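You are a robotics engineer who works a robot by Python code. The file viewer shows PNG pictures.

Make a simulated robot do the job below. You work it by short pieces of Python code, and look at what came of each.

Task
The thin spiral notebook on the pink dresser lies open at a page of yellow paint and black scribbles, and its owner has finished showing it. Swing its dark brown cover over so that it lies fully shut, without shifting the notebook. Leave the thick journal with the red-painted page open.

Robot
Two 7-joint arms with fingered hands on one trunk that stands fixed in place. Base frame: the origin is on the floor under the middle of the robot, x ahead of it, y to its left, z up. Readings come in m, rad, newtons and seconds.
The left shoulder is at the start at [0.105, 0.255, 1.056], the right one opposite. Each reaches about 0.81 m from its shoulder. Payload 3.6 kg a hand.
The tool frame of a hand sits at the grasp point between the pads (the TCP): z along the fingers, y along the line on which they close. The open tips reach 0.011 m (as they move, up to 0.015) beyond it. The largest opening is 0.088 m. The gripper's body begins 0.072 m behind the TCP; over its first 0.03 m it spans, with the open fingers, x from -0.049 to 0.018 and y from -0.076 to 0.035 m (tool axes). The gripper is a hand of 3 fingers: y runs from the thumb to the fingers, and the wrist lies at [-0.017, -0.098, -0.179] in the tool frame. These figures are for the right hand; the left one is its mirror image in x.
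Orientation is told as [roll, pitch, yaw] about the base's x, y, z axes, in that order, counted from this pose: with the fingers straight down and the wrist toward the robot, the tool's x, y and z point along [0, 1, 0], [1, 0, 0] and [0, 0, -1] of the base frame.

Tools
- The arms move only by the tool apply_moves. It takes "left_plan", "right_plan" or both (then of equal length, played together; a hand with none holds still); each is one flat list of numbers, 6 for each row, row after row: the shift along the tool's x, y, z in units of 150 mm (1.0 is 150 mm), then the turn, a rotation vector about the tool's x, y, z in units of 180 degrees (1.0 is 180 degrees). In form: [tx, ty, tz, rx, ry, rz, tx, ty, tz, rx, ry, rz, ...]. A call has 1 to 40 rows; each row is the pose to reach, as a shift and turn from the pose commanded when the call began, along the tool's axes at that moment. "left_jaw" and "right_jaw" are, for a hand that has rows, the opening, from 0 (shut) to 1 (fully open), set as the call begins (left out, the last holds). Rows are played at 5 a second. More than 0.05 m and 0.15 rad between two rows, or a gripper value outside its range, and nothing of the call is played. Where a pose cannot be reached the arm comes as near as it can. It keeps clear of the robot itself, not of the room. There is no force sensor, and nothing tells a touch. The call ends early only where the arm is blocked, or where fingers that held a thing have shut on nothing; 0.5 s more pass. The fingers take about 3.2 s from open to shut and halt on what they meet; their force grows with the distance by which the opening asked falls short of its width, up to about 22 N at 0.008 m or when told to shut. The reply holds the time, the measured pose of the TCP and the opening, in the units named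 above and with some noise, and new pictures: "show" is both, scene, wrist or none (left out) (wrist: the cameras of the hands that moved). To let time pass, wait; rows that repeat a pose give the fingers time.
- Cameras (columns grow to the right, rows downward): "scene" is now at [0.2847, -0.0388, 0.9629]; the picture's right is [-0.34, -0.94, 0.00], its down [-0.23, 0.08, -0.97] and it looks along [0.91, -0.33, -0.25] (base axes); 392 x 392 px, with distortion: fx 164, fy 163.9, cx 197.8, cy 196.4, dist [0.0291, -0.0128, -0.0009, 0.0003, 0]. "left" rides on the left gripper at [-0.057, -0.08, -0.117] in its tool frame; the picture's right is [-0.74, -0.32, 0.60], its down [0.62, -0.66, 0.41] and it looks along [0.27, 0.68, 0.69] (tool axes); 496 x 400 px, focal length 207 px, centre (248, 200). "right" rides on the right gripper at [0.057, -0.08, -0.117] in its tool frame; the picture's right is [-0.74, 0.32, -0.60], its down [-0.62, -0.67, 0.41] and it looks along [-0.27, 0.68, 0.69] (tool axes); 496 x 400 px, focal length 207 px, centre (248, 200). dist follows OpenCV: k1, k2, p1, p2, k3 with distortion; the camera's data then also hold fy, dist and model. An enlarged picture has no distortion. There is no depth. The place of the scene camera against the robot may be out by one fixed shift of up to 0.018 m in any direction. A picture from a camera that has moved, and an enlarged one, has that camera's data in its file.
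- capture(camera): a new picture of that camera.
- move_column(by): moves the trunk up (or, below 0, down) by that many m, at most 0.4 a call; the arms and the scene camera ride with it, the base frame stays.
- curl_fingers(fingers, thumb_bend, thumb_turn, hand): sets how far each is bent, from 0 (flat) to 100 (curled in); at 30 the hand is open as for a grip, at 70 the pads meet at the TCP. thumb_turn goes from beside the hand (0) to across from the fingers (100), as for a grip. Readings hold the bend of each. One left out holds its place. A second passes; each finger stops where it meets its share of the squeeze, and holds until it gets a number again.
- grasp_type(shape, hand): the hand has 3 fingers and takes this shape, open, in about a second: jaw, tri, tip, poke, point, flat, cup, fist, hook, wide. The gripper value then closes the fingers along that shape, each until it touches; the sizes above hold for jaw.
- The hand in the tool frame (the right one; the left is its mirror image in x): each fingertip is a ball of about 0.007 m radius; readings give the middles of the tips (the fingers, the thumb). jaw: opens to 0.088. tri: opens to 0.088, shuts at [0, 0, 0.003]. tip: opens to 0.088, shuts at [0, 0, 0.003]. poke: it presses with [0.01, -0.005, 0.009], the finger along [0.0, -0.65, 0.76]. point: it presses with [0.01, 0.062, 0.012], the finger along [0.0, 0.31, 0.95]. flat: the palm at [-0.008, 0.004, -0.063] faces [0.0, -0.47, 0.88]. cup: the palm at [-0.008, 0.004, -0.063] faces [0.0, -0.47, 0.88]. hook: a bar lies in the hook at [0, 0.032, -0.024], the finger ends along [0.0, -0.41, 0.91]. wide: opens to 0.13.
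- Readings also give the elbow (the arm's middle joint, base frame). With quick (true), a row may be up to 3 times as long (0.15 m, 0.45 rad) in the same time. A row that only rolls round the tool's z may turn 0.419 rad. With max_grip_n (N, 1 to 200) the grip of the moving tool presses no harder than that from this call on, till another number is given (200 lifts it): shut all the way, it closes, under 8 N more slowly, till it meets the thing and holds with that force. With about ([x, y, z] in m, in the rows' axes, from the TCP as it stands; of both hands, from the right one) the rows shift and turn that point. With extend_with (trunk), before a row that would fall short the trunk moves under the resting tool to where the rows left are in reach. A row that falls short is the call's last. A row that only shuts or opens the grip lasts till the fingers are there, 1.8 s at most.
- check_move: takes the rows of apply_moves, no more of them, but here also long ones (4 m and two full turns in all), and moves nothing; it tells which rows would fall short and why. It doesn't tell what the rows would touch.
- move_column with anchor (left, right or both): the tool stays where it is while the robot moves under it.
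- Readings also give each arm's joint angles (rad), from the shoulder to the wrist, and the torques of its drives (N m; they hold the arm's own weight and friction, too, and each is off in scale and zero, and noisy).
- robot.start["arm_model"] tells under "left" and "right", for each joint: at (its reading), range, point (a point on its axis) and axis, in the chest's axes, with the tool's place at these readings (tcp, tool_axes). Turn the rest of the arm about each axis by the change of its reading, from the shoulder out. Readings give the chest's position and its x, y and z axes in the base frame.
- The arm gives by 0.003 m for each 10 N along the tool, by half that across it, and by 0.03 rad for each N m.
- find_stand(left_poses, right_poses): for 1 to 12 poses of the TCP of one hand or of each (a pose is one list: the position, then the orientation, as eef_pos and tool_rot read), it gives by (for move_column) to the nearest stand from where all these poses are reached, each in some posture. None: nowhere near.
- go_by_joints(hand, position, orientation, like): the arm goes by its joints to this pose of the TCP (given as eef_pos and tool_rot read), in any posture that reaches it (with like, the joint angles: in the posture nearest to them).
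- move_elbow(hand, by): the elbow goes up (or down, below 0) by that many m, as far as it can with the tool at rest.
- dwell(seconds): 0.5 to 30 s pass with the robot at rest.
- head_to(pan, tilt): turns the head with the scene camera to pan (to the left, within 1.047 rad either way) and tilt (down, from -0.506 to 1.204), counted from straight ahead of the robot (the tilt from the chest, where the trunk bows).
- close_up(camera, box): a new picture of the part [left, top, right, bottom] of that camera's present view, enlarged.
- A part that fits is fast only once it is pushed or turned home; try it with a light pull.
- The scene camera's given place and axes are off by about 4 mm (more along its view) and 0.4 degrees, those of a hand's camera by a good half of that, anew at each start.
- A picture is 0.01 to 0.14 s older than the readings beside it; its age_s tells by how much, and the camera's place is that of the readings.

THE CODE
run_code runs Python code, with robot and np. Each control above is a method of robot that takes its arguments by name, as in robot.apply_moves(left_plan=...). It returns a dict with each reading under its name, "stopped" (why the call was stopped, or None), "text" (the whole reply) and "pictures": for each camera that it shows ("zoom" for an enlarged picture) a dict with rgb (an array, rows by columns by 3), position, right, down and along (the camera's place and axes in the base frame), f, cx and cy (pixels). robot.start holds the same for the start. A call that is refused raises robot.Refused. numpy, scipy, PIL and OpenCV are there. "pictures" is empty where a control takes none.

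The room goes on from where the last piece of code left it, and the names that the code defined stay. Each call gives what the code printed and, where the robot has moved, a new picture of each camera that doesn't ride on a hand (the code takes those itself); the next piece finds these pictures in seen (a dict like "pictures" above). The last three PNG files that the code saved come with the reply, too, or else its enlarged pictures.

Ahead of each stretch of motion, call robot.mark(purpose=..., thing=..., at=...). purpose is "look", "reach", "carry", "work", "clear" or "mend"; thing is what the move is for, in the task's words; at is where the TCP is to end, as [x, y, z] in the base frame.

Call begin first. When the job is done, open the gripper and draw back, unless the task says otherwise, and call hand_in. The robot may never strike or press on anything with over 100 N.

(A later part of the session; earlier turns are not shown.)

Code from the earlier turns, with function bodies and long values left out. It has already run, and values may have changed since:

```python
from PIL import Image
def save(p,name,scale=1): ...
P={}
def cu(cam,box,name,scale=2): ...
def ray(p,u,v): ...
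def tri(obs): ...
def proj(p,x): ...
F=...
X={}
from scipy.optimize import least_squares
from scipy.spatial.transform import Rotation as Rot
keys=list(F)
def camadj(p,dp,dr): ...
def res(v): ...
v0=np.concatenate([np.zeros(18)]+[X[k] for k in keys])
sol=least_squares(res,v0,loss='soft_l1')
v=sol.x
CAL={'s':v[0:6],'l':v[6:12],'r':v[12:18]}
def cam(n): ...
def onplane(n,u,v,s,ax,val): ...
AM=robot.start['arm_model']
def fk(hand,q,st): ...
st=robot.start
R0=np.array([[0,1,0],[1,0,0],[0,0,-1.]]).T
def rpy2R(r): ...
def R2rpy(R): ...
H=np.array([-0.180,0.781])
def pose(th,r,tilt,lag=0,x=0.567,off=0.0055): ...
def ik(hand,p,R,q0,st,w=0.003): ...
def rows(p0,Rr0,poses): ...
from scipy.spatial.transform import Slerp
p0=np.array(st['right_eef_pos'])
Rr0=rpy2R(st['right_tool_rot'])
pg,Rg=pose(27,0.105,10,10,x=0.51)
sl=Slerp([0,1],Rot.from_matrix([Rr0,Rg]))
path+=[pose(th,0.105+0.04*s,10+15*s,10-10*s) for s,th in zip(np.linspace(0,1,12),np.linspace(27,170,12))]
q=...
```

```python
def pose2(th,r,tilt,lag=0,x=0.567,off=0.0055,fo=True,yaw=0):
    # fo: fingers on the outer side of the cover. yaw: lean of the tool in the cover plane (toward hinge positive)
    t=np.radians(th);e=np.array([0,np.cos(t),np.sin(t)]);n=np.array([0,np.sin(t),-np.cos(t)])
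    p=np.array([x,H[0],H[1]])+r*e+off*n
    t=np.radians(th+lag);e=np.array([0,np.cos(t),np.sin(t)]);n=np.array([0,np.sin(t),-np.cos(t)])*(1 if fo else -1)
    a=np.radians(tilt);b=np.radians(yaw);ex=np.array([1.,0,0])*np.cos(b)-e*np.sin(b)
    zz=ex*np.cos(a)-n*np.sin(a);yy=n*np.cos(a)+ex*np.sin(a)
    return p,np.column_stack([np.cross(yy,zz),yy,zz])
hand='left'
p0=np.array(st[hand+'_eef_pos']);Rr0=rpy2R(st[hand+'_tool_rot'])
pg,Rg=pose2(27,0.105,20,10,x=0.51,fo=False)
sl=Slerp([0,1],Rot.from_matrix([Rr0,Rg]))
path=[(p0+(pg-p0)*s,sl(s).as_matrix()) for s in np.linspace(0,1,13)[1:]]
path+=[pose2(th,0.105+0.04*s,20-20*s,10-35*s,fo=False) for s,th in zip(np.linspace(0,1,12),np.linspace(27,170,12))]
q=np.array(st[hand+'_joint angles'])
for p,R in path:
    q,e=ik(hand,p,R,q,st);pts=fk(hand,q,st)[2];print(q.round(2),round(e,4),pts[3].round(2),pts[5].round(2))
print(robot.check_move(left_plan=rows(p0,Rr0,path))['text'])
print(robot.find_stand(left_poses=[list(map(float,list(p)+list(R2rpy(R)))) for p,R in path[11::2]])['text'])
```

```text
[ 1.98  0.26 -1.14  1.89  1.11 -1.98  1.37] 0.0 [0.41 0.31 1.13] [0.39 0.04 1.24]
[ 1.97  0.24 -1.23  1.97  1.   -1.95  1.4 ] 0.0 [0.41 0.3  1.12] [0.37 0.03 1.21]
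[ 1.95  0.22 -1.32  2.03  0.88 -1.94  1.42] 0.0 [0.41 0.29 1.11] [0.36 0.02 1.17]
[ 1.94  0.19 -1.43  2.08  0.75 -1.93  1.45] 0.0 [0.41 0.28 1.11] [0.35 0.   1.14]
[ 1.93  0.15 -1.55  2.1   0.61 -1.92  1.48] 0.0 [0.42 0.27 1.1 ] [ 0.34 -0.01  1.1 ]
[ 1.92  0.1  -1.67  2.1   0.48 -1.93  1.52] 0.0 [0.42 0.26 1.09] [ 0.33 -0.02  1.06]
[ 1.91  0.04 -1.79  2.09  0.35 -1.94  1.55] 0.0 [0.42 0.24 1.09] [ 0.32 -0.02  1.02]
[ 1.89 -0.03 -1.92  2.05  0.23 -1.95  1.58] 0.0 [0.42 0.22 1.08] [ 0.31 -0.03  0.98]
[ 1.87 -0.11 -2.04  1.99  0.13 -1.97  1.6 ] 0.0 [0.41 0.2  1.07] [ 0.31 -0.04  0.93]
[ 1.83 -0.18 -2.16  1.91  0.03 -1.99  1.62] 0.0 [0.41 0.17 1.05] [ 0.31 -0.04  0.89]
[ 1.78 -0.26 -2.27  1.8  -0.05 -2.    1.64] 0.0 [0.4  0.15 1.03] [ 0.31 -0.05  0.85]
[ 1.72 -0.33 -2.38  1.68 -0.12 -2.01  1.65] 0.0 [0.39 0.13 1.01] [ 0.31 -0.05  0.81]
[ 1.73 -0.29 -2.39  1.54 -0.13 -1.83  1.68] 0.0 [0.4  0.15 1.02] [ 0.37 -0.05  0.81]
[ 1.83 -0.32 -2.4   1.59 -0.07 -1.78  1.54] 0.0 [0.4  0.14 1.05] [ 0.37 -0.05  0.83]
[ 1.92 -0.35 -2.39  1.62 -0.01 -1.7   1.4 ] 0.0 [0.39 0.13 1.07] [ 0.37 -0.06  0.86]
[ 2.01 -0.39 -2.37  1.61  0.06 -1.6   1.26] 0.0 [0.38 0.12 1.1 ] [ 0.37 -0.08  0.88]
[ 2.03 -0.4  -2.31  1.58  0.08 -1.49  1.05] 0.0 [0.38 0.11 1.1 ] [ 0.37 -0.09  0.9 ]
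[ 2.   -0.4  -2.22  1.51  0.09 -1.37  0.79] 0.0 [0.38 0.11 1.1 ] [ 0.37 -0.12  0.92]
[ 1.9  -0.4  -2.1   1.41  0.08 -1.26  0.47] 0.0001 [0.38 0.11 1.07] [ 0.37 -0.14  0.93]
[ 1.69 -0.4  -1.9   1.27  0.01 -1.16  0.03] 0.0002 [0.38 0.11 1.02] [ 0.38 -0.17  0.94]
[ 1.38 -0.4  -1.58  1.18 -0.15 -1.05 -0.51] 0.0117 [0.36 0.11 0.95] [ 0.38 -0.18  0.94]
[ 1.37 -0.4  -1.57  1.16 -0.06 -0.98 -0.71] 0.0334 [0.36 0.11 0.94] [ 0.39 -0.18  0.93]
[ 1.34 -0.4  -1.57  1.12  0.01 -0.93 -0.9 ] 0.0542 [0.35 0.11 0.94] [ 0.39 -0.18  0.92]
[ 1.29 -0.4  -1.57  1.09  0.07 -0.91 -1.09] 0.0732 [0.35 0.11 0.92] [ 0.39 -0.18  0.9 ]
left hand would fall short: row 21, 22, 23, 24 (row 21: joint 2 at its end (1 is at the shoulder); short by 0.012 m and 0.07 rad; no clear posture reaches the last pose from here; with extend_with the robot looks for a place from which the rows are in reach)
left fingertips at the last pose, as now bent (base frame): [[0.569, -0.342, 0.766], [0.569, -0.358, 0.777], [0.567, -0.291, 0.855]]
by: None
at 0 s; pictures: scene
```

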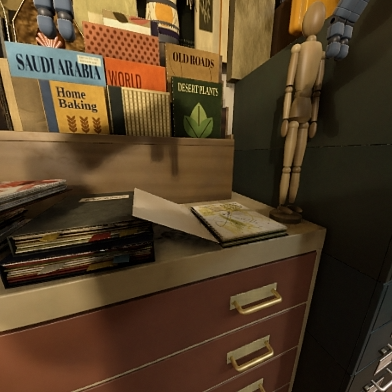

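```python
from scipy.interpolate import PchipInterpolator as PC
TH=[27,55,90,125,150,168]
fr=PC(TH,[0.090,0.098,0.122,0.144,0.148,0.148])
ftilt=PC(TH,[14,8,-2,-10,-14,-16])
flag=PC(TH,[4,0,-4,-8,-12,-15])
fyaw=PC(TH,[20,19,13,0,-10,-16])
def sw(th,**k): return pose2(th,float(fr(th)),float(ftilt(th)),float(flag(th)),fo=False,yaw=float(fyaw(th)),**k)
pg,Rg=sw(27)
t=np.radians(27);e27=np.array([0,np.cos(t),np.sin(t)]);n27=np.array([0,np.sin(t),-np.cos(t)])
din=np.array([1.,0,0])*np.cos(np.radians(12))-e27*np.sin(np.radians(12))
ppre=pg-0.055*din
def bez(ps,s):
    ps=[np.array(a,float) for a in ps]
    while len(ps)>1: ps=[a*(1-s)+b*s for a,b in zip(ps[:-1],ps[1:])]
    return ps[0]
sl=Slerp([0,1],Rot.from_matrix([Rr0,Rg]))
N=18
ss=[0.5*u+0.5*(3*u*u-2*u**3) for u in np.linspace(0,1,N+1)[1:]]
appr=[(bez([p0,p0+[0.0,-0.04,-0.10],ppre-0.035*din+[0,0,0.03],ppre],s),sl(s).as_matrix()) for s in ss]
path=appr+[sw(th) for th in np.linspace(27,168,14)]
pe,Re=path[-1]
path+=[(pe+[-0.04,0.005,-0.003],Re),(pe+[-0.10,0.04,0.04],Re)]
q=np.array(st[hand+'_joint angles']);pp,RR=p0,Rr0
for p,R in path:
    q,e=ik(hand,p,R,q,st);pts=fk(hand,q,st)[2];print(p.round(3),q.round(2),round(e,4),pts[3].round(2),pts[5].round(2),round(np.linalg.norm(p-pp),3),round(Rot.from_matrix(RR.T@R).magnitude(),3));pp,RR=p,R
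print(robot.check_move(left_plan=rows(p0,Rr0,path))['text'])
print(robot.check_move(left_plan=rows(p0,Rr0,[(p0+(np.array([0.285,-0.04,0.93])-p0)*s,Rot.from_euler('z',-1.2*s).as_matrix()@Rr0) for s in np.linspace(0,1,9)[1:]]))['text'])
```

```text
[0.502 0.038 1.086] [ 1.99  0.27 -1.09  1.85  1.17 -1.99  1.36] 0.0 [0.41 0.31 1.13] [0.4  0.06 1.26] 0.011 0.044
[0.501 0.033 1.074] [ 1.97  0.27 -1.12  1.91  1.12 -1.96  1.37] 0.0 [0.41 0.31 1.12] [0.39 0.05 1.24] 0.014 0.055
[0.501 0.026 1.058] [ 1.95  0.27 -1.16  1.97  1.05 -1.93  1.38] 0.0 [0.41 0.31 1.12] [0.38 0.05 1.22] 0.017 0.065
[0.5   0.018 1.041] [ 1.92  0.27 -1.21  2.03  0.97 -1.9   1.4 ] 0.0 [0.41 0.31 1.11] [0.37 0.04 1.2 ] 0.019 0.073
[0.499 0.008 1.021] [ 1.9   0.27 -1.28  2.08  0.87 -1.87  1.42] 0.0 [0.41 0.31 1.1 ] [0.36 0.03 1.17] 0.022 0.08
[ 0.498 -0.002  1.   ] [ 1.88  0.25 -1.36  2.13  0.75 -1.84  1.45] 0.0 [0.41 0.31 1.09] [0.35 0.03 1.14] 0.023 0.086
[ 0.497 -0.013  0.978] [ 1.85  0.23 -1.45  2.17  0.62 -1.81  1.47] 0.0 [0.42 0.3  1.08] [0.34 0.02 1.1 ] 0.025 0.09
[ 0.495 -0.024  0.956] [ 1.83  0.21 -1.56  2.19  0.48 -1.79  1.5 ] 0.0 [0.42 0.29 1.07] [0.33 0.02 1.07] 0.025 0.093
[ 0.495 -0.035  0.934] [ 1.81  0.18 -1.67  2.19  0.33 -1.77  1.53] 0.0 [0.42 0.28 1.06] [0.32 0.01 1.03] 0.025 0.095
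[ 0.494 -0.046  0.913] [ 1.79  0.14 -1.77  2.18  0.19 -1.76  1.55] 0.0 [0.42 0.27 1.05] [0.32 0.01 1.  ] 0.024 0.095
[ 0.495 -0.056  0.894] [ 1.76  0.11 -1.88  2.15  0.05 -1.74  1.58] 0.0 [0.42 0.26 1.04] [0.31 0.   0.97] 0.022 0.093
[ 0.496 -0.064  0.876] [ 1.75  0.07 -1.97  2.1  -0.07 -1.73  1.6 ] 0.0 [0.42 0.25 1.03] [0.31 0.   0.93] 0.02 0.09
[ 0.498 -0.072  0.861] [ 1.73  0.04 -2.05  2.06 -0.18 -1.71  1.62] 0.0 [0.42 0.24 1.02] [0.31 0.   0.91] 0.017 0.086
[ 0.5   -0.077  0.849] [ 1.71  0.02 -2.12  2.01 -0.27 -1.7   1.64] 0.0 [0.42 0.24 1.02] [0.31 0.   0.88] 0.014 0.08
[ 0.503 -0.082  0.839] [ 1.7  -0.   -2.18  1.96 -0.35 -1.69  1.66] 0.0 [0.42 0.23 1.01] [0.32 0.   0.86] 0.011 0.073
[ 0.507 -0.085  0.831] [ 1.69 -0.02 -2.23  1.91 -0.42 -1.68  1.67] 0.0 [0.41 0.23 1.01] [0.32 0.01 0.84] 0.009 0.065
[ 0.51  -0.086  0.826] [ 1.69 -0.03 -2.27  1.88 -0.48 -1.67  1.69] 0.0 [0.41 0.22 1.  ] [0.33 0.01 0.83] 0.007 0.055
[ 0.513 -0.087  0.822] [ 1.68 -0.04 -2.3   1.85 -0.52 -1.66  1.7 ] 0.0 [0.41 0.22 1.  ] [0.33 0.01 0.82] 0.005 0.044
[ 0.567 -0.097  0.817] [ 1.69 -0.05 -2.29  1.65 -0.51 -1.49  1.78] 0.0 [0.41 0.22 1.  ] [0.39 0.   0.82] 0.055 0.0
[ 0.567 -0.104  0.833] [ 1.78 -0.07 -2.29  1.7  -0.42 -1.44  1.66] 0.0 [0.42 0.21 1.03] [ 0.39 -0.    0.84] 0.017 0.152
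[ 0.567 -0.113  0.849] [ 1.87 -0.09 -2.29  1.73 -0.33 -1.38  1.54] 0.0 [0.42 0.2  1.06] [ 0.39 -0.01  0.87] 0.018 0.154
[ 0.567 -0.124  0.865] [ 1.95 -0.13 -2.29  1.75 -0.23 -1.31  1.42] 0.0 [0.41 0.19 1.09] [ 0.39 -0.02  0.89] 0.019 0.157
[ 0.567 -0.139  0.88 ] [ 2.04 -0.18 -2.29  1.74 -0.14 -1.23  1.31] 0.0 [0.4  0.18 1.11] [ 0.4  -0.03  0.91] 0.021 0.161
[ 0.567 -0.157  0.894] [ 2.13 -0.24 -2.29  1.71 -0.04 -1.13  1.19] 0.0 [0.39 0.16 1.14] [ 0.4  -0.05  0.94] 0.023 0.166
[ 0.567 -0.179  0.905] [ 2.21 -0.32 -2.3   1.65  0.06 -1.01  1.07] 0.0 [0.38 0.14 1.16] [ 0.4  -0.07  0.95] 0.024 0.169
[ 0.567 -0.204  0.91 ] [ 2.25 -0.4  -2.3   1.56  0.16 -0.89  0.91] 0.0 [0.36 0.11 1.16] [ 0.4  -0.1   0.97] 0.026 0.177
[ 0.567 -0.231  0.91 ] [ 2.16 -0.4  -2.2   1.44  0.25 -0.8   0.51] 0.0001 [0.37 0.11 1.14] [ 0.4  -0.12  0.97] 0.027 0.185
[ 0.567 -0.257  0.903] [ 1.99 -0.4  -2.06  1.31  0.35 -0.75  0.02] 0.0001 [0.38 0.11 1.1 ] [ 0.41 -0.15  0.97] 0.027 0.186
[ 0.567 -0.28   0.888] [ 1.7  -0.4  -1.78  1.15  0.38 -0.78 -0.63] 0.0004 [0.38 0.11 1.03] [ 0.41 -0.18  0.97] 0.028 0.182
[ 0.567 -0.3    0.868] [ 1.49 -0.4  -1.57  1.1   0.37 -0.79 -1.12] 0.015 [0.37 0.11 0.97] [ 0.42 -0.18  0.96] 0.028 0.18
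[ 0.567 -0.314  0.844] [ 1.45 -0.4  -1.57  1.06  0.44 -0.77 -1.36] 0.0318 [0.37 0.11 0.96] [ 0.42 -0.18  0.94] 0.028 0.178
[ 0.567 -0.324  0.817] [ 1.41 -0.4  -1.57  1.04  0.5  -0.78 -1.58] 0.0472 [0.36 0.11 0.95] [ 0.42 -0.18  0.93] 0.028 0.174
[ 0.527 -0.319  0.814] [ 1.35 -0.4  -1.57  1.15  0.41 -0.9  -1.51] 0.0382 [0.36 0.11 0.94] [ 0.39 -0.18  0.92] 0.04 0.0
[ 0.467 -0.284  0.857] [ 1.42 -0.4  -1.57  1.4   0.42 -1.21 -1.38] 0.0122 [0.36 0.11 0.96] [ 0.33 -0.18  0.97] 0.082 0.0
left hand would fall short: row 11, 12, 30, 31, 32, 33, 34 (row 11: the arm would meet the robot's body; short by 0.011 m and 0.052 rad; no clear posture reaches the last pose from here; it does with the tool turned by [-0.105, -0.227, -0.087] rad about the base axes; with extend_with the robot looks for a place from which the rows are in reach)
left fingertips at the last pose, as now bent (base frame): [[0.458, -0.294, 0.808], [0.452, -0.311, 0.817], [0.48, -0.264, 0.904]]
left hand would fall short: row 8 (row 8: the arm would meet the robot's body; short by 0.038 m and 0.157 rad; the last pose is in reach with the trunk moved by -0.2 m; with extend_with the robot looks for a place from which the rows are in reach)
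left fingertips at the last pose, as now bent (base frame): [[0.293, -0.09, 0.928], [0.312, -0.083, 0.928], [0.265, 0.009, 0.93]]
at 0 s; pictures: scene
```

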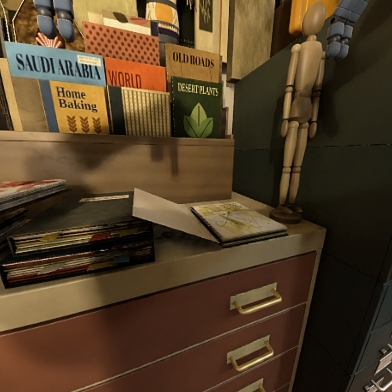

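```python
TH=[27,55,90,125,148,163]
fr=PC(TH,[0.090,0.096,0.112,0.124,0.125,0.125])
ftilt=PC(TH,[18,8,-6,-15,-16,-15])
flag=PC(TH,[2,-2,-7,-13,-17,-20])
fyaw=PC(TH,[20,18,8,-10,-24,-32])
pg,Rg=sw(27)
ppre=pg-0.052*din
sl=Slerp([0,1],Rot.from_matrix([Rr0,Rg]))
N=18
us=np.linspace(0,1,N+1)[1:]
ss=[0.5*u+0.5*(3*u*u-2*u**3) for u in us]
appr=[(bez([p0,p0+[0.012,-0.04,-0.10],ppre-0.016*din+[0,0,0.03],ppre],s),sl(s**1.25).as_matrix()) for s in ss]
path=appr+[sw(th) for th in np.linspace(27,163,14)]
pe,Re=path[-1]
path+=[(pe+[-0.04,0.015,-0.005],Re),(pe+[-0.09,0.06,0.0],Re)]
def report(path,q,pp,RR,st):
    q=np.array(q)
    for p,R in path:
        q,e=ik(hand,p,R,q,st);pts=fk(hand,q,st)[2];print(p.round(3),q.round(2),round(e,4),pts[3].round(2),pts[5].round(3),round(np.linalg.norm(p-pp),3),round(Rot.from_matrix(RR.T@R).magnitude(),3));pp,RR=p,R
report(path,st['left_joint angles'],p0,Rr0,st)
print(robot.check_move(left_plan=rows(p0,Rr0,path))['text'])
# hand shape from the left camera, in the tool frame
def toolpt(p,rd,u,v,s,xplane):
    o,d=ray(p,(u+.5)/s-.5,(v+.5)/s-.5);R=rpy2R(rd['left_tool_rot']);o=R.T@(o-rd['left_eef_pos']);d=R.T@d
    return o+d*(xplane-o[0])/d[0]
for nm,u,w,xp in[('ftip',482,383,-0.01),('fdip',452,362,-0.01),('fpip',410,330,-0.01),('ttip',570,640,0),('tip joint',535,595,0),('tj2',455,545,0),('tmid',390,490,0),('tbase',320,430,0)]:
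    print(nm,toolpt(P['l0'],st,u,w,2,xp))
cu('left',[130,130,330,350],'l2');cu('scene',[300,0,392,80],'s5',2.5)
```

```text
[0.503 0.038 1.086] [ 1.99  0.26 -1.09  1.83  1.19 -1.99  1.36] 0.0 [0.41 0.31 1.13] [0.402 0.055 1.264] 0.011 0.018
[0.504 0.032 1.074] [ 1.97  0.26 -1.11  1.86  1.15 -1.97  1.37] 0.0 [0.41 0.31 1.12] [0.399 0.05  1.249] 0.014 0.031
[0.505 0.026 1.058] [ 1.94  0.26 -1.15  1.9   1.09 -1.94  1.39] 0.0 [0.41 0.31 1.11] [0.394 0.044 1.229] 0.017 0.043
[0.506 0.017 1.041] [ 1.92  0.26 -1.19  1.95  1.03 -1.91  1.4 ] 0.0 [0.41 0.31 1.11] [0.388 0.037 1.207] 0.019 0.054
[0.507 0.008 1.021] [ 1.89  0.25 -1.25  1.99  0.94 -1.88  1.42] 0.0 [0.41 0.3  1.1 ] [0.38 0.03 1.18] 0.022 0.064
[ 0.507 -0.003  1.   ] [ 1.87  0.24 -1.32  2.04  0.84 -1.84  1.44] 0.0 [0.41 0.3  1.09] [0.371 0.022 1.151] 0.024 0.073
[ 0.507 -0.014  0.978] [ 1.84  0.22 -1.4   2.07  0.72 -1.81  1.46] 0.0 [0.42 0.29 1.08] [0.362 0.014 1.119] 0.025 0.081
[ 0.507 -0.025  0.955] [ 1.82  0.2  -1.49  2.09  0.6  -1.78  1.49] 0.0 [0.42 0.29 1.07] [0.353 0.006 1.086] 0.025 0.088
[ 0.508 -0.037  0.933] [ 1.79  0.17 -1.59  2.1   0.46 -1.75  1.51] 0.0 [0.42 0.28 1.06] [ 0.344 -0.     1.051] 0.025 0.093
[ 0.508 -0.048  0.912] [ 1.77  0.14 -1.69  2.1   0.32 -1.73  1.54] 0.0 [0.42 0.27 1.05] [ 0.337 -0.005  1.017] 0.024 0.096
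[ 0.508 -0.058  0.893] [ 1.75  0.11 -1.79  2.08  0.18 -1.71  1.57] 0.0 [0.42 0.26 1.04] [ 0.331 -0.009  0.983] 0.022 0.098
[ 0.508 -0.066  0.875] [ 1.73  0.08 -1.88  2.05  0.05 -1.69  1.59] 0.0 [0.42 0.25 1.03] [ 0.327 -0.011  0.952] 0.02 0.097
[ 0.509 -0.074  0.86 ] [ 1.71  0.05 -1.97  2.02 -0.07 -1.68  1.61] 0.0 [0.42 0.24 1.02] [ 0.324 -0.011  0.922] 0.017 0.095
[ 0.51  -0.079  0.848] [ 1.7   0.03 -2.05  1.98 -0.17 -1.67  1.63] 0.0 [0.42 0.24 1.01] [ 0.324 -0.01   0.896] 0.014 0.09
[ 0.512 -0.083  0.838] [ 1.69  0.01 -2.11  1.94 -0.27 -1.66  1.65] 0.0 [0.42 0.23 1.01] [ 0.325 -0.007  0.874] 0.011 0.084
[ 0.513 -0.086  0.83 ] [ 1.68 -0.01 -2.17  1.91 -0.35 -1.65  1.67] 0.0 [0.41 0.23 1.01] [ 0.327 -0.003  0.855] 0.008 0.075
[ 0.515 -0.087  0.825] [ 1.68 -0.02 -2.22  1.88 -0.41 -1.65  1.68] 0.0 [0.41 0.23 1.  ] [0.33  0.001 0.841] 0.006 0.065
[ 0.516 -0.088  0.822] [ 1.67 -0.03 -2.25  1.85 -0.46 -1.65  1.69] 0.0 [0.41 0.22 1.  ] [0.333 0.004 0.83 ] 0.004 0.052
[ 0.567 -0.097  0.817] [ 1.68 -0.04 -2.24  1.67 -0.45 -1.48  1.76] 0.0 [0.41 0.22 1.  ] [ 0.384 -0.005  0.825] 0.052 0.0
[ 0.567 -0.104  0.832] [ 1.75 -0.06 -2.26  1.7  -0.4  -1.45  1.65] 0.0 [0.42 0.21 1.03] [ 0.386 -0.008  0.843] 0.017 0.148
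[ 0.567 -0.113  0.847] [ 1.83 -0.09 -2.27  1.72 -0.35 -1.41  1.54] 0.0 [0.42 0.21 1.05] [ 0.389 -0.013  0.861] 0.017 0.149
[ 0.567 -0.124  0.861] [ 1.9  -0.13 -2.29  1.73 -0.29 -1.35  1.44] 0.0 [0.41 0.19 1.07] [ 0.392 -0.02   0.878] 0.018 0.152
[ 0.567 -0.138  0.874] [ 1.98 -0.17 -2.3   1.72 -0.25 -1.29  1.34] 0.0 [0.41 0.18 1.09] [ 0.395 -0.029  0.893] 0.019 0.16
[ 0.567 -0.155  0.885] [ 2.04 -0.23 -2.33  1.69 -0.21 -1.22  1.25] 0.0 [0.4  0.16 1.11] [ 0.399 -0.04   0.907] 0.02 0.168
[ 0.567 -0.174  0.893] [ 2.11 -0.29 -2.35  1.65 -0.17 -1.13  1.15] 0.0 [0.39 0.15 1.13] [ 0.403 -0.054  0.918] 0.021 0.171
[ 0.567 -0.195  0.896] [ 2.16 -0.36 -2.38  1.59 -0.14 -1.03  1.06] 0.0 [0.38 0.12 1.14] [ 0.408 -0.07   0.927] 0.021 0.176
[ 0.567 -0.217  0.896] [ 2.15 -0.4  -2.37  1.51 -0.13 -0.91  0.9 ] 0.0 [0.38 0.11 1.14] [ 0.413 -0.087  0.931] 0.022 0.186
[ 0.567 -0.239  0.89 ] [ 2.08 -0.4  -2.31  1.42 -0.12 -0.79  0.62] 0.0 [0.38 0.11 1.12] [ 0.418 -0.106  0.931] 0.023 0.189
[ 0.567 -0.259  0.878] [ 1.98 -0.4  -2.24  1.32 -0.07 -0.68  0.28] 0.0001 [0.38 0.11 1.09] [ 0.421 -0.124  0.926] 0.023 0.188
[ 0.567 -0.275  0.862] [ 1.86 -0.4  -2.16  1.22  0.01 -0.58 -0.12] 0.0001 [0.38 0.11 1.06] [ 0.425 -0.139  0.918] 0.023 0.192
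[ 0.567 -0.288  0.844] [ 1.73 -0.4  -2.05  1.12  0.15 -0.51 -0.6 ] 0.0002 [0.38 0.11 1.03] [ 0.429 -0.151  0.909] 0.023 0.182
[ 0.567 -0.298  0.823] [ 1.56 -0.4  -1.89  1.01  0.32 -0.49 -1.16] 0.0003 [0.37 0.11 0.98] [ 0.433 -0.162  0.897] 0.023 0.168
[ 0.527 -0.283  0.818] [ 1.53 -0.32 -1.87  1.25  0.2  -0.66 -1.1 ] 0.0 [0.38 0.13 0.98] [ 0.393 -0.147  0.892] 0.043 0.0
[ 0.477 -0.238  0.823] [ 1.53 -0.18 -1.87  1.61  0.12 -0.88 -1.04] 0.0 [0.4  0.17 0.97] [ 0.343 -0.102  0.897] 0.067 0.0
left hand would fall short: row 32 (row 32: joint 2 at its end (1 is at the shoulder); short by 0.021 m and 5.655 rad; another posture of the arm reaches the last pose; with extend_with the robot looks for a place from which the rows are in reach)
left fingertips at the last pose, as now bent (base frame): [[0.473, -0.256, 0.776], [0.462, -0.269, 0.786], [0.488, -0.213, 0.868]]
ftip [-0.01    0.0439 -0.004 ]
fdip [-0.01    0.0437 -0.0228]
fpip [-0.01    0.0457 -0.0443]
ttip [-0.     -0.054   0.0003]
tip joint [ 0.     -0.0423 -0.0093]
tj2 [ 0.     -0.0325 -0.0389]
tmid [ 0.     -0.0219 -0.0574]
tbase [ 0.     -0.0115 -0.0752]
l2 (400, 496, 3) {'position': array([ 0.4211, -0.015 ,  1.213 ]), 'right': array([-0.3178, -0.7338, -0.6004]), 'down': array([-0.666 ,  0.6235, -0.4096]), 'along': array([ 0.6749,  0.2697, -0.6869]), 'f': 376.7, 'cx': 280.7, 'cy': 127.3, 'age_s': 0.047}
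s5 (392, 392, 3) {'position': array([ 0.2847, -0.0388,  0.9629]), 'right': array([-0.3381, -0.9411,  0.0005]), 'down': array([-0.2329,  0.0832, -0.9689]), 'along': array([ 0.9118, -0.3277, -0.2473]), 'f': 652.7, 'cx': -399.2, 'cy': 820.9, 'age_s': 0.052}
at 0 s; pictures: scene, l2.png, s5.png
```

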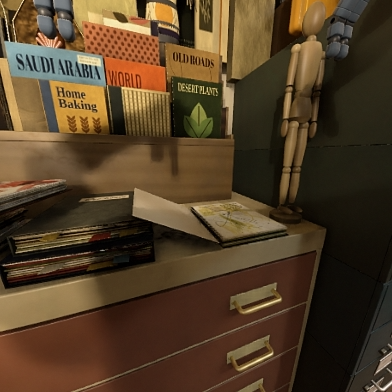

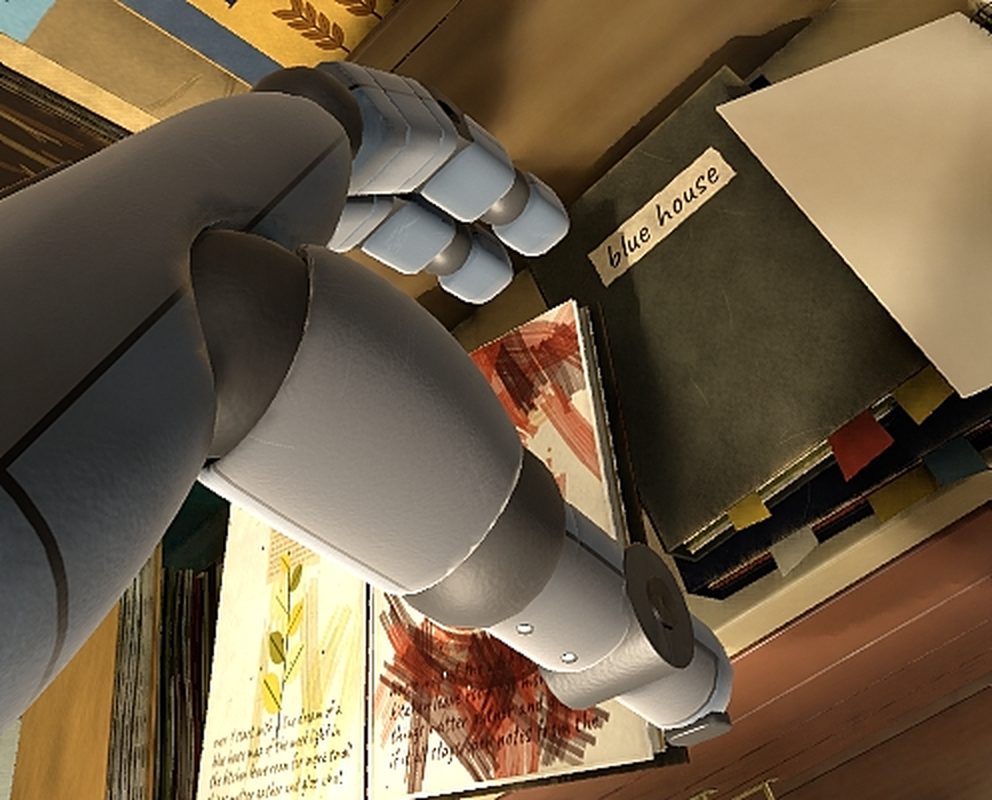

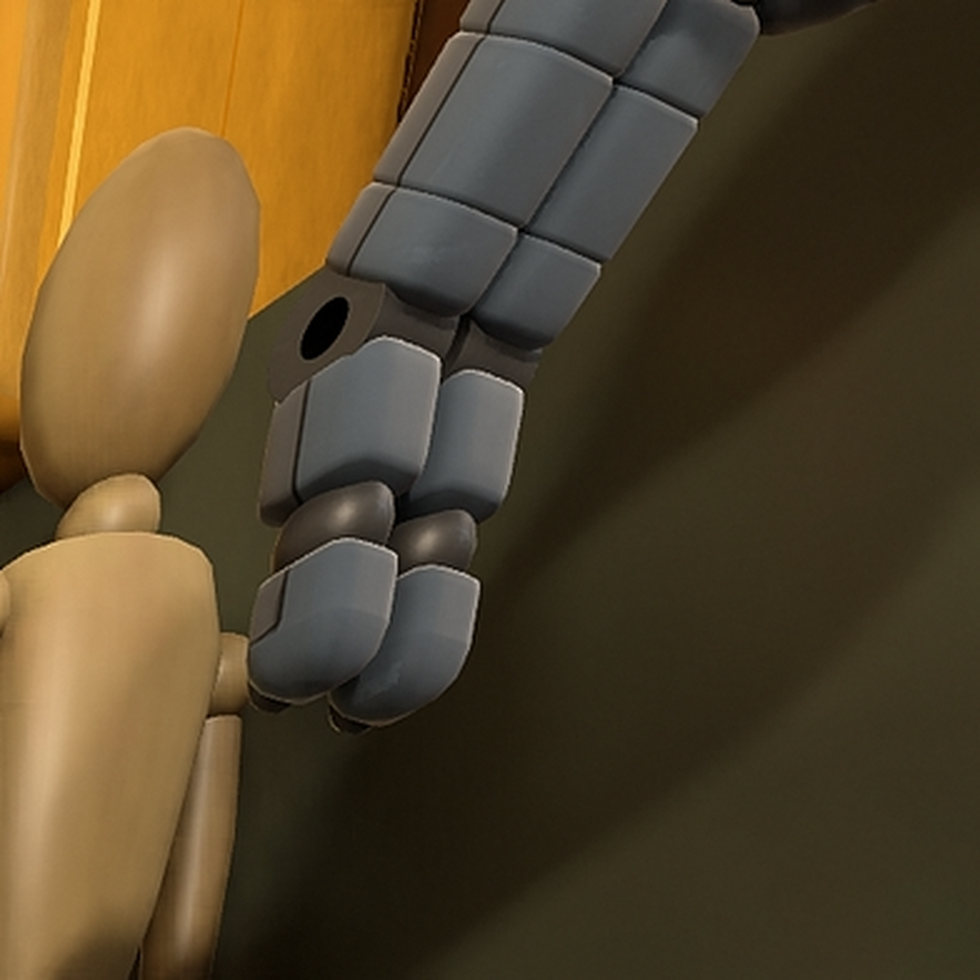

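```python
ftilt=PC(TH,[12,5,-6,-15,-16,-15])
pg,Rg=sw(27)
ppre=pg-0.052*din
sl=Slerp([0,1],Rot.from_matrix([Rr0,Rg]))
appr=[(bez([p0,p0+[0.012,-0.04,-0.10],ppre-0.014*din+[0,0,0.03],ppre],s),sl(s**1.3).as_matrix()) for s in ss]
plan=rows(p0,Rr0,appr)
c=robot.check_move(left_plan=plan)['text'];print(c)
if 'short' not in c:
    robot.mark(purpose='reach',thing='cover of the thin spiral notebook',at=[float(a) for a in ppre])
    rd=robot.apply_moves(left_plan=plan,left_jaw=0.3,show='wrist')
    print(rd['text']);cmd=(ppre,Rg)
    P['l3']=rd['pictures']['left'];save(P['l3'],'l3.png',2)
    P['r3']=robot.capture(camera='right')['pictures']['right'];save(P['r3'],'r3.png',2)
    print(ppre,R2rpy(Rg))
```

```text
every row is in reach
left fingertips at the last pose, as now bent (base frame): [[0.524, -0.123, 0.86], [0.531, -0.106, 0.869], [0.506, -0.06, 0.781]]
t: 4.6
left_eef_pos: [0.5154, -0.0862, 0.8243]
left_tool_rot: [0.922, -0.964, -1.225]
left_grip_width: 0.0243
left_shape: jaw
left_bend: [58.0, 59.0, 100.0]
left_fingertips: [[-0.0099, 0.0198, 0.0036], [0.01, 0.0197, 0.0043], [0.0001, -0.0209, 0.0026]]
left_joint angles: [1.452, 0.131, -2.072, 1.84, -0.792, -1.494, 1.511]
left_joint torques: [12.57, -1.44, 5.75, 1.66, -0.73, -0.33, -0.02]
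left_elbow: [0.3972, 0.2692, 0.9398]
right_eef_pos: [0.4411, -0.3383, 1.1087]
right_tool_rot: [0.002, 0.002, 0.0]
right_grip_width: 0.0878
right_shape: jaw
right_bend: [30.0, 30.0, 97.0]
right_fingertips: [[0.0102, 0.0511, 0.0029], [-0.0104, 0.051, 0.0028], [0.0005, -0.0511, 0.0005]]
right_joint angles: [1.756, 1.121, -0.579, 2.117, -1.639, 2.014, -2.302]
right_joint torques: [8.23, 0.5, 3.26, -1.47, -0.27, -0.4, 0.05]
right_elbow: [0.2541, -0.5275, 1.0766]
left joints allow a turn about the tool's z of: [2.094, -1.92]
trunk travel left (down, up): [-0.202, 0.555]
chest position: [0.0909, -0.0009, 1.0603]
chest axes: [[0.9741, 0.0003, -0.2259], [0.0, 1.0, 0.0011], [0.2259, -0.0011, 0.9741]]
head pan, tilt: [-0.346, 0.246]
[ 0.5161 -0.0877  0.8219] [ 0.924  -0.9632 -1.2215]
at 5 s; pictures: scene, l3.png, r3.png
```

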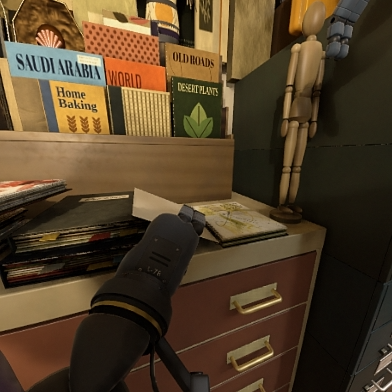

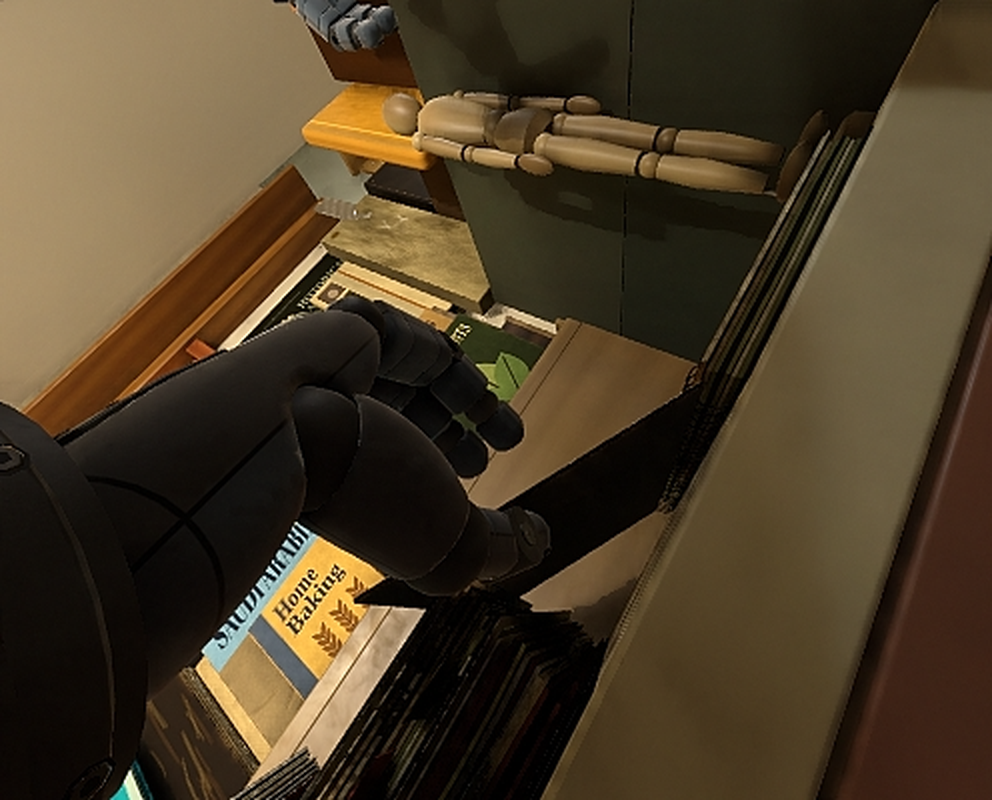

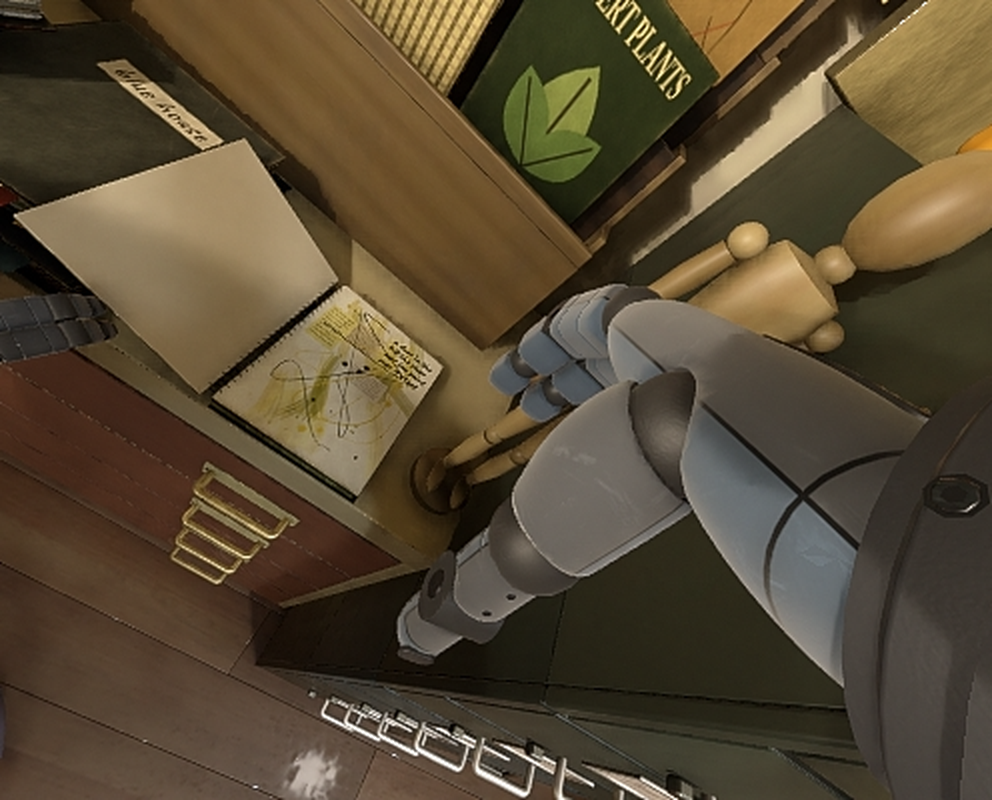

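```python
from PIL import ImageDraw
def overlay(n,segs,pts,name,scale=2,gamma=0.55,cal=True):
    p=cam(n) if cal else P[n]
    im=Image.fromarray((255*(P[n]['rgb']/255.)**gamma).astype(np.uint8));im=im.resize((int(im.width*scale),int(im.height*scale)),Image.LANCZOS);d=ImageDraw.Draw(im)
    f=lambda x:tuple((proj(p,x)+.5)*scale-.5)
    for a,b in segs: d.line([f(a),f(b)],fill=(0,255,0))
    for a in pts:
        u,w=f(a);d.ellipse([u-3,w-3,u+3,w+3],outline=(255,0,0))
    im.save(name)
P['l4']=robot.close_up(camera='left',box=[150,130,400,330])['pictures']['zoom']
Rm=rpy2R(rd['left_tool_rot']);pm=np.array(rd['left_eef_pos'])
tips=[pm+Rm@np.array(a) for a in rd['left_fingertips']]
cs=[X[k] for k in('cov_near_free','cov_far_free','cov_far_hinge','cov_near_hinge')]
overlay('l4',[(cs[i],cs[(i+1)%4]) for i in range(4)]+[(X['pg_near_sp'],X['pg_near_out']),(X['back_near_sp'],X['back_near_out'])],tips+[pm,X['stack_bot_near_r'],[0.5494,-0.047,0.804]],'l4.png')
P['l5']=robot.close_up(camera='left',box=[310,160,400,240])['pictures']['zoom']
overlay('l5',[],[X['cov_near_hinge'],X['pg_near_sp'],X['back_near_sp'],[0.545,H[0],H[1]]],'l5.png')
ins=[(ppre+(pg-ppre)*s,Rg) for s in (0.2,0.5,0.8,1)]
path=ins+[sw(th) for th in np.linspace(27,163,18)[1:]]
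pe,Re=path[-1]
path+=[(pe+[-0.04,0.015,-0.005],Re),(pe+[-0.09,0.06,0.0],Re)]
print(robot.check_move(left_plan=rows(*cmd,path))['text'])
```

```text
every row is in reach
left fingertips at the last pose, as now bent (base frame): [[0.48, -0.242, 0.803], [0.47, -0.255, 0.813], [0.483, -0.229, 0.843]]
at 5 s; pictures: scene, l4.png, l5.png
```

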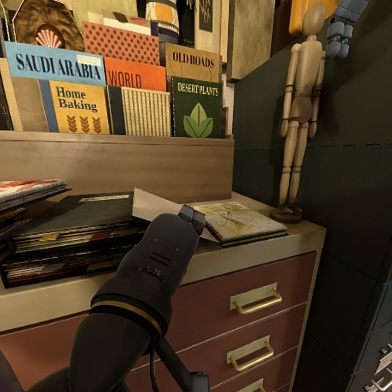

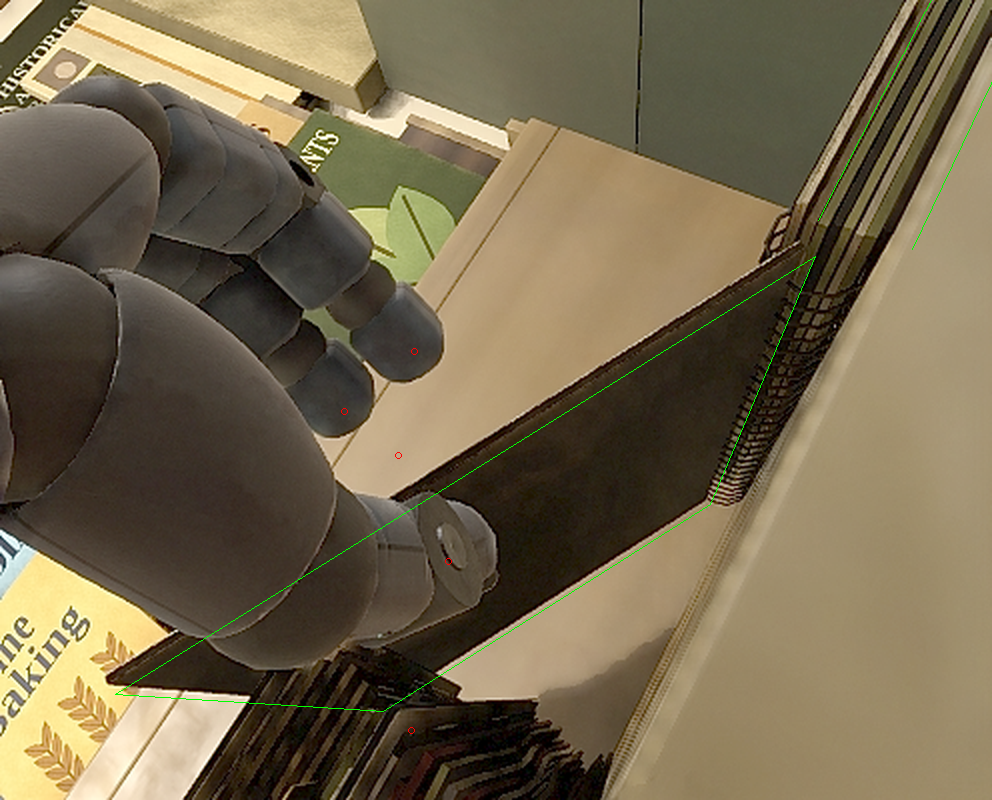

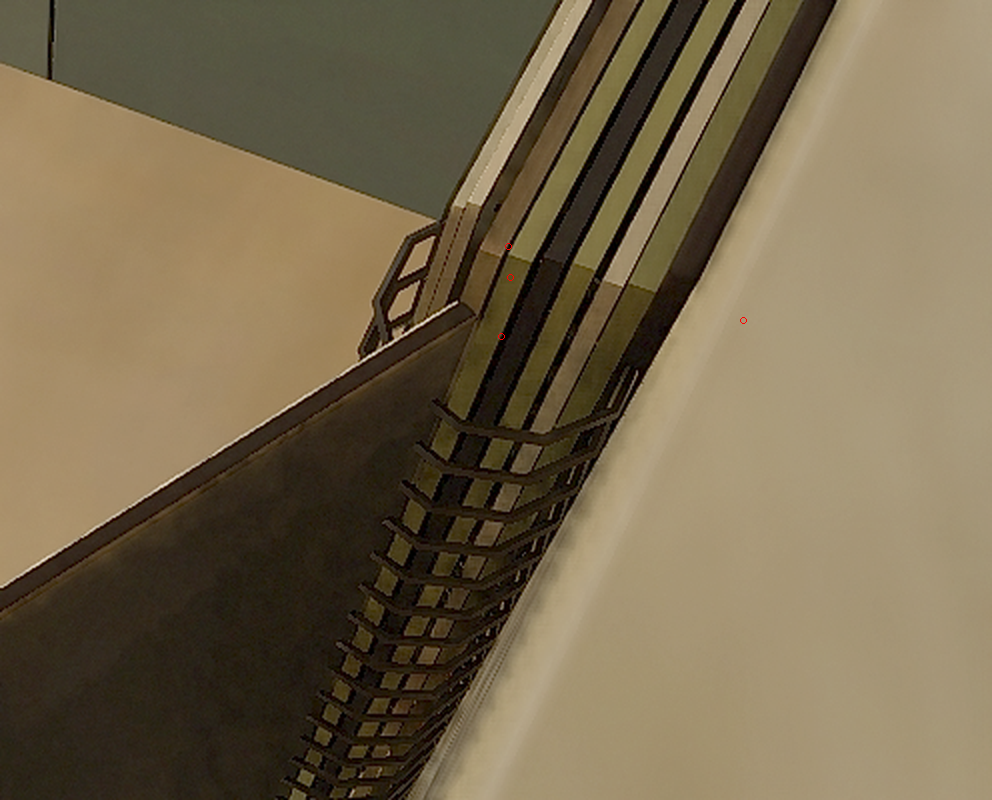

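```python
F['cov_near_free'].append(('l4',104,678,2))
F['cov_near_hinge'].append(('l5',458,299,2))
F['cov_far_hinge'].append(('l4',706,499,2))
F['pg_near_sp'].append(('l5',449,206,2))
F['shelf_top_r'].append(('l4',531,119,2))
F['mann_knee'].append(('l3',647,166,2))
F['pg_near_out'].append(('l3',829,130,2))
P['r4']=robot.close_up(camera='right',box=[0,110,100,190])['pictures']['zoom']
def camadj2(p,dp,dr):
    A=np.column_stack([p['right'],p['down'],p['along']]);return camadj(p,A@dp,A@dr)
def res(v):
    c={'s':v[0:6],'l':v[6:12],'r':v[12:18]};out=[]
    for i,k in enumerate(keys):
        x=v[18+3*i:21+3*i]
        for n,u,w,s in F[k]:
            q=camadj2(P[n],c[n[0]][:3],c[n[0]][3:])
            out+=list((proj(q,x)-np.array([(u+.5)/s-.5,(w+.5)/s-.5]))/(0.7*max(1,q['f']/370)))
    out+=list(v[0:3]/0.012)+list(v[3:6]/0.007)+list(v[6:9]/0.0025)+list(v[9:12]/0.004)+list(v[12:15]/0.0025)+list(v[15:18]/0.004)
    return np.array(out)
sol=least_squares(res,np.concatenate([np.zeros(18)]+[X[k] for k in keys]),loss='soft_l1');v=sol.x
print(v[:18].reshape(3,6),np.sqrt(np.mean(sol.fun**2)))
CAL={'s':v[0:6],'l':v[6:12],'r':v[12:18]}
def cam(n): return camadj2(P[n],CAL[n[0]][:3],CAL[n[0]][3:])
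for i,k in enumerate(keys): X[k]=v[18+3*i:21+3*i];print(k,X[k])
for nm,u,w,xp in[('ftip',402,342,-0.01),('ftip2',332,398,0.01),('fdip',357,296,-0.01),('fdip2',290,355,0.01),('fpip side',304,171,-0.019),('tip joint side',450,545,-0.011),('ttip',462,555,0),('tj2',300,570,0),('tmid',180,470,0)]:
    print(nm,toolpt(cam('l4'),rd,u,w,2,xp))
overlay('r4',[(X['cov_near_free'],X['cov_near_hinge'])],tips+[pm],'r4.png')
```

```text
[[-0.0008  0.0093 -0.0075 -0.0053 -0.0039  0.0004]
 [ 0.0029  0.0003 -0.0012  0.0021  0.0001  0.0012]
 [ 0.0001 -0.0008 -0.0016 -0.0011 -0.0004 -0.0007]] 0.946423347238265
cov_near_free [ 0.5431 -0.0187  0.8605]
cov_far_free [ 0.776  -0.0188  0.8606]
cov_near_hinge [ 0.5426 -0.1747  0.7816]
cov_far_hinge [ 0.7766 -0.1753  0.7802]
pg_near_sp [ 0.5458 -0.1854  0.786 ]
pg_far_sp [ 0.773  -0.1874  0.7858]
pg_far_out [ 0.7711 -0.3562  0.7867]
pg_near_out [ 0.5455 -0.3559  0.7851]
back_near_sp [ 0.5436 -0.1851  0.7656]
back_near_out [ 0.5431 -0.3604  0.7664]
dot [ 0.6063 -0.2557  0.7861]
dot2 [ 0.6712 -0.2548  0.7862]
stack_top_far_r [ 0.8197 -0.0421  0.8424]
stack_bot_near_r [ 0.5471 -0.0485  0.7662]
shelf_bot_r [ 0.8742 -0.4     0.7668]
shelf_top_r [ 0.8752 -0.3995  1.0102]
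mann_base [ 0.6235 -0.4328  0.7828]
mann_knee [ 0.6251 -0.4163  0.9119]
plate_tl [ 0.5349 -0.2056  0.6459]
ftip [-0.01    0.0213  0.0032]
ftip2 [0.01   0.0224 0.0042]
fdip [-0.01    0.0284 -0.0078]
fdip2 [ 0.01    0.0298 -0.0061]
fpip side [-0.019  0.044 -0.027]
tip joint side [-0.011  -0.0292 -0.0145]
ttip [ 0.     -0.0189  0.0113]
tj2 [ 0.     -0.0306 -0.0354]
tmid [ 0.     -0.0205 -0.0533]
at 5 s; pictures: r4.png
```

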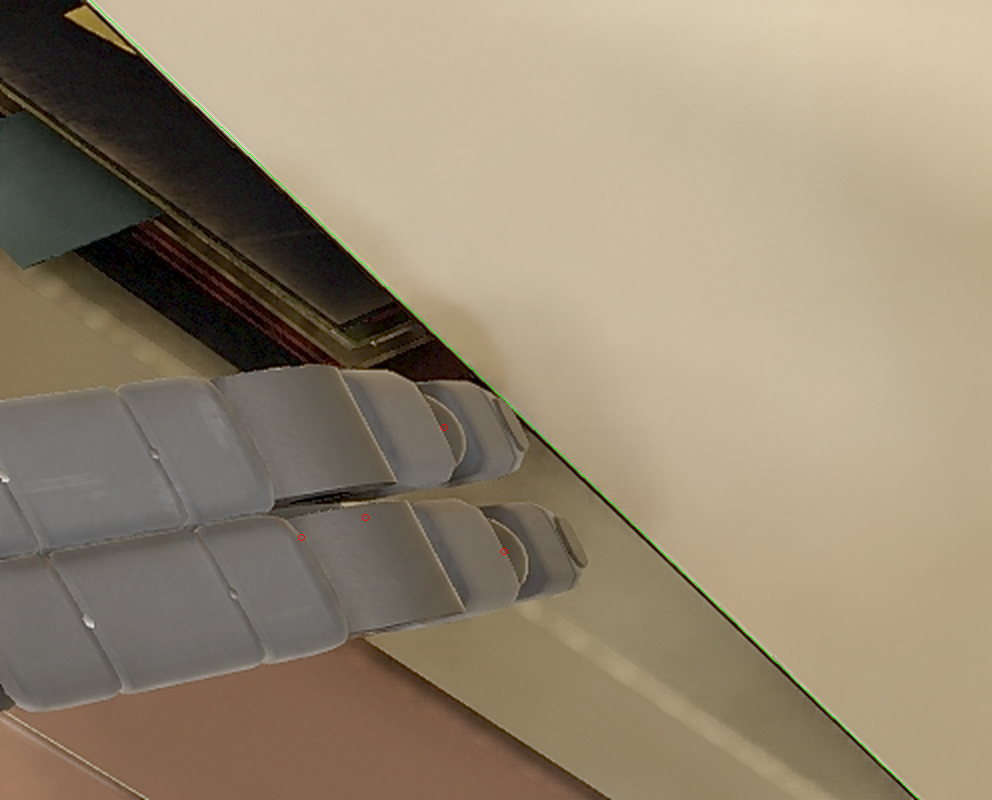

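```python
H=np.array([-0.1805,0.783])
SPH=[([sx,y_,z_],r_,'f') for sx in(-.01,.01) for y_,z_,r_ in[(.020,.004,.008),(.029,-.008,.008),(.036,-.018,.010),(.043,-.028,.012),(.033,-.05,.012),(.022,-.072,.013)]]+[([0,y_,z_],r_,'t') for y_,z_,r_ in[(-.021,.003,.008),(-.029,-.015,.012),(-.03,-.036,.014),(-.022,-.055,.018)]]
def boxd(p,lo,hi):
    d=np.maximum(np.array(lo)-p,p-np.array(hi));return np.linalg.norm(np.maximum(d,0))+min(d.max(),0)
BOX={'nb':([.543,-.361,.76],[.777,-.185,.786]),'top':([.535,-.48,0],[1,.6,.766]),'b1':([.546,-.049,.76],[.82,.15,.806]),'b2':([.566,-.051,.8],[.82,.15,.843])}
def covd(x,th):
    t=np.radians(th);d=x[1:]-H;return boxd(np.array([x[0],d@[np.cos(t),np.sin(t)],d@[np.sin(t),-np.cos(t)]]),[.543,.004,.004],[.777,.18,.007])
def clear(p,R,th):
    W=[(p+R@np.array(c),r_,k) for c,r_,k in SPH]
    o={b:round(1000*min(boxd(x,*BOX[b])-r_ for x,r_,k in W)) for b in BOX}
    for kk in'ft': o[kk]=round(1000*min(covd(x,th)-r_ for x,r_,k in W if k==kk))
    o['depth']=[round(1000*(W[i][0][0]-.543)) for i in(0,6,12)]
    return o
for th in np.linspace(27,163,10): print(round(th),clear(*sw(th,x=0.563),th))
pg,Rg=sw(27,x=0.563)
pm=np.array(rd['left_eef_pos'])
ins=[(pm+(pg-pm)*s,Rg) for s in (0.15,0.4,0.65,0.87,1)]
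for a in ins: print(clear(*a,27))
if min(min(c[k] for k in('f','t','b1','b2','top')) for c in [clear(*a,27) for a in ins])>=5:
    robot.mark(purpose='reach',thing='cover of the thin spiral notebook',at=[float(a) for a in pg])
    rd=robot.apply_moves(left_plan=rows(pm,Rg,ins));print(rd['text'][:420]);cmd=(pg,Rg);print(pg)
    P['l6']=robot.close_up(camera='left',box=[150,130,400,330])['pictures']['zoom'];overlay('l6',[],[],'l6.png')
    P['r6']=robot.close_up(camera='right',box=[0,50,240,270])['pictures']['zoom'];overlay('r6',[],[X[k] for k in keys[:10]],'r6.png',gamma=.8)
```

```text
27 {'nb': 72, 'top': 22, 'b1': 18, 'b2': 24, 'f': 9, 't': 11, 'depth': [24, 31, 19]}
42 {'nb': 75, 'top': 48, 'b1': 30, 'b2': 29, 'f': 10, 't': 12, 'depth': [23, 30, 20]}
57 {'nb': 79, 'top': 72, 'b1': 53, 'b2': 39, 'f': 10, 't': 12, 'depth': [22, 28, 21]}
72 {'nb': 85, 'top': 94, 'b1': 82, 'b2': 61, 'f': 10, 't': 11, 'depth': [21, 26, 23]}
87 {'nb': 93, 'top': 113, 'b1': 111, 'b2': 90, 'f': 10, 't': 11, 'depth': [21, 24, 25]}
103 {'nb': 91, 'top': 110, 'b1': 137, 'b2': 119, 'f': 9, 't': 10, 'depth': [20, 21, 27]}
118 {'nb': 75, 'top': 94, 'b1': 160, 'b2': 145, 'f': 8, 't': 10, 'depth': [20, 18, 28]}
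133 {'nb': 49, 'top': 67, 'b1': 176, 'b2': 166, 'f': 8, 't': 10, 'depth': [21, 16, 28]}
148 {'nb': 18, 'top': 35, 'b1': 187, 'b2': 181, 'f': 7, 't': 10, 'depth': [23, 14, 28]}
163 {'nb': -9, 'top': 2, 'b1': 194, 'b2': 192, 'f': 7, 't': 10, 'depth': [24, 14, 27]}
{'nb': 84, 'top': 34, 'b1': 30, 'b2': 44, 'f': 11, 't': 22, 'depth': [-16, -9, -22]}
{'nb': 80, 'top': 30, 'b1': 26, 'b2': 36, 'f': 9, 't': 14, 'depth': [-4, 2, -10]}
{'nb': 77, 'top': 25, 'b1': 21, 'b2': 30, 'f': 9, 't': 12, 'depth': [8, 14, 2]}
{'nb': 74, 'top': 23, 'b1': 18, 'b2': 27, 'f': 9, 't': 12, 'depth': [18, 25, 12]}
{'nb': 72, 'top': 22, 'b1': 18, 'b2': 24, 'f': 9, 't': 11, 'depth': [24, 31, 19]}
t: 6.0
left_eef_pos: [0.5627, -0.0979, 0.8188]
left_tool_rot: [0.924, -0.967, -1.224]
left_grip_width: 0.0243
left_shape: jaw
left_bend: [58.0, 59.0, 100.0]
left_fingertips: [[-0.0099, 0.0198, 0.0036], [0.01, 0.0197, 0.0043], [0.0001, -0.0209, 0.0026]]
left_joint angles: [1.415, 0.124, -1.984, 1.662, -0.813, -1.323, 1.564]
left_joint torques: [12.51, -2.55, 5.79, 1.04, -0.82, -0.26, 0.05]
left_elbow: [0.3929, 0.2676,
[ 0.563  -0.0978  0.819 ]
at 6 s; pictures: scene, l6.png, r6.png
```

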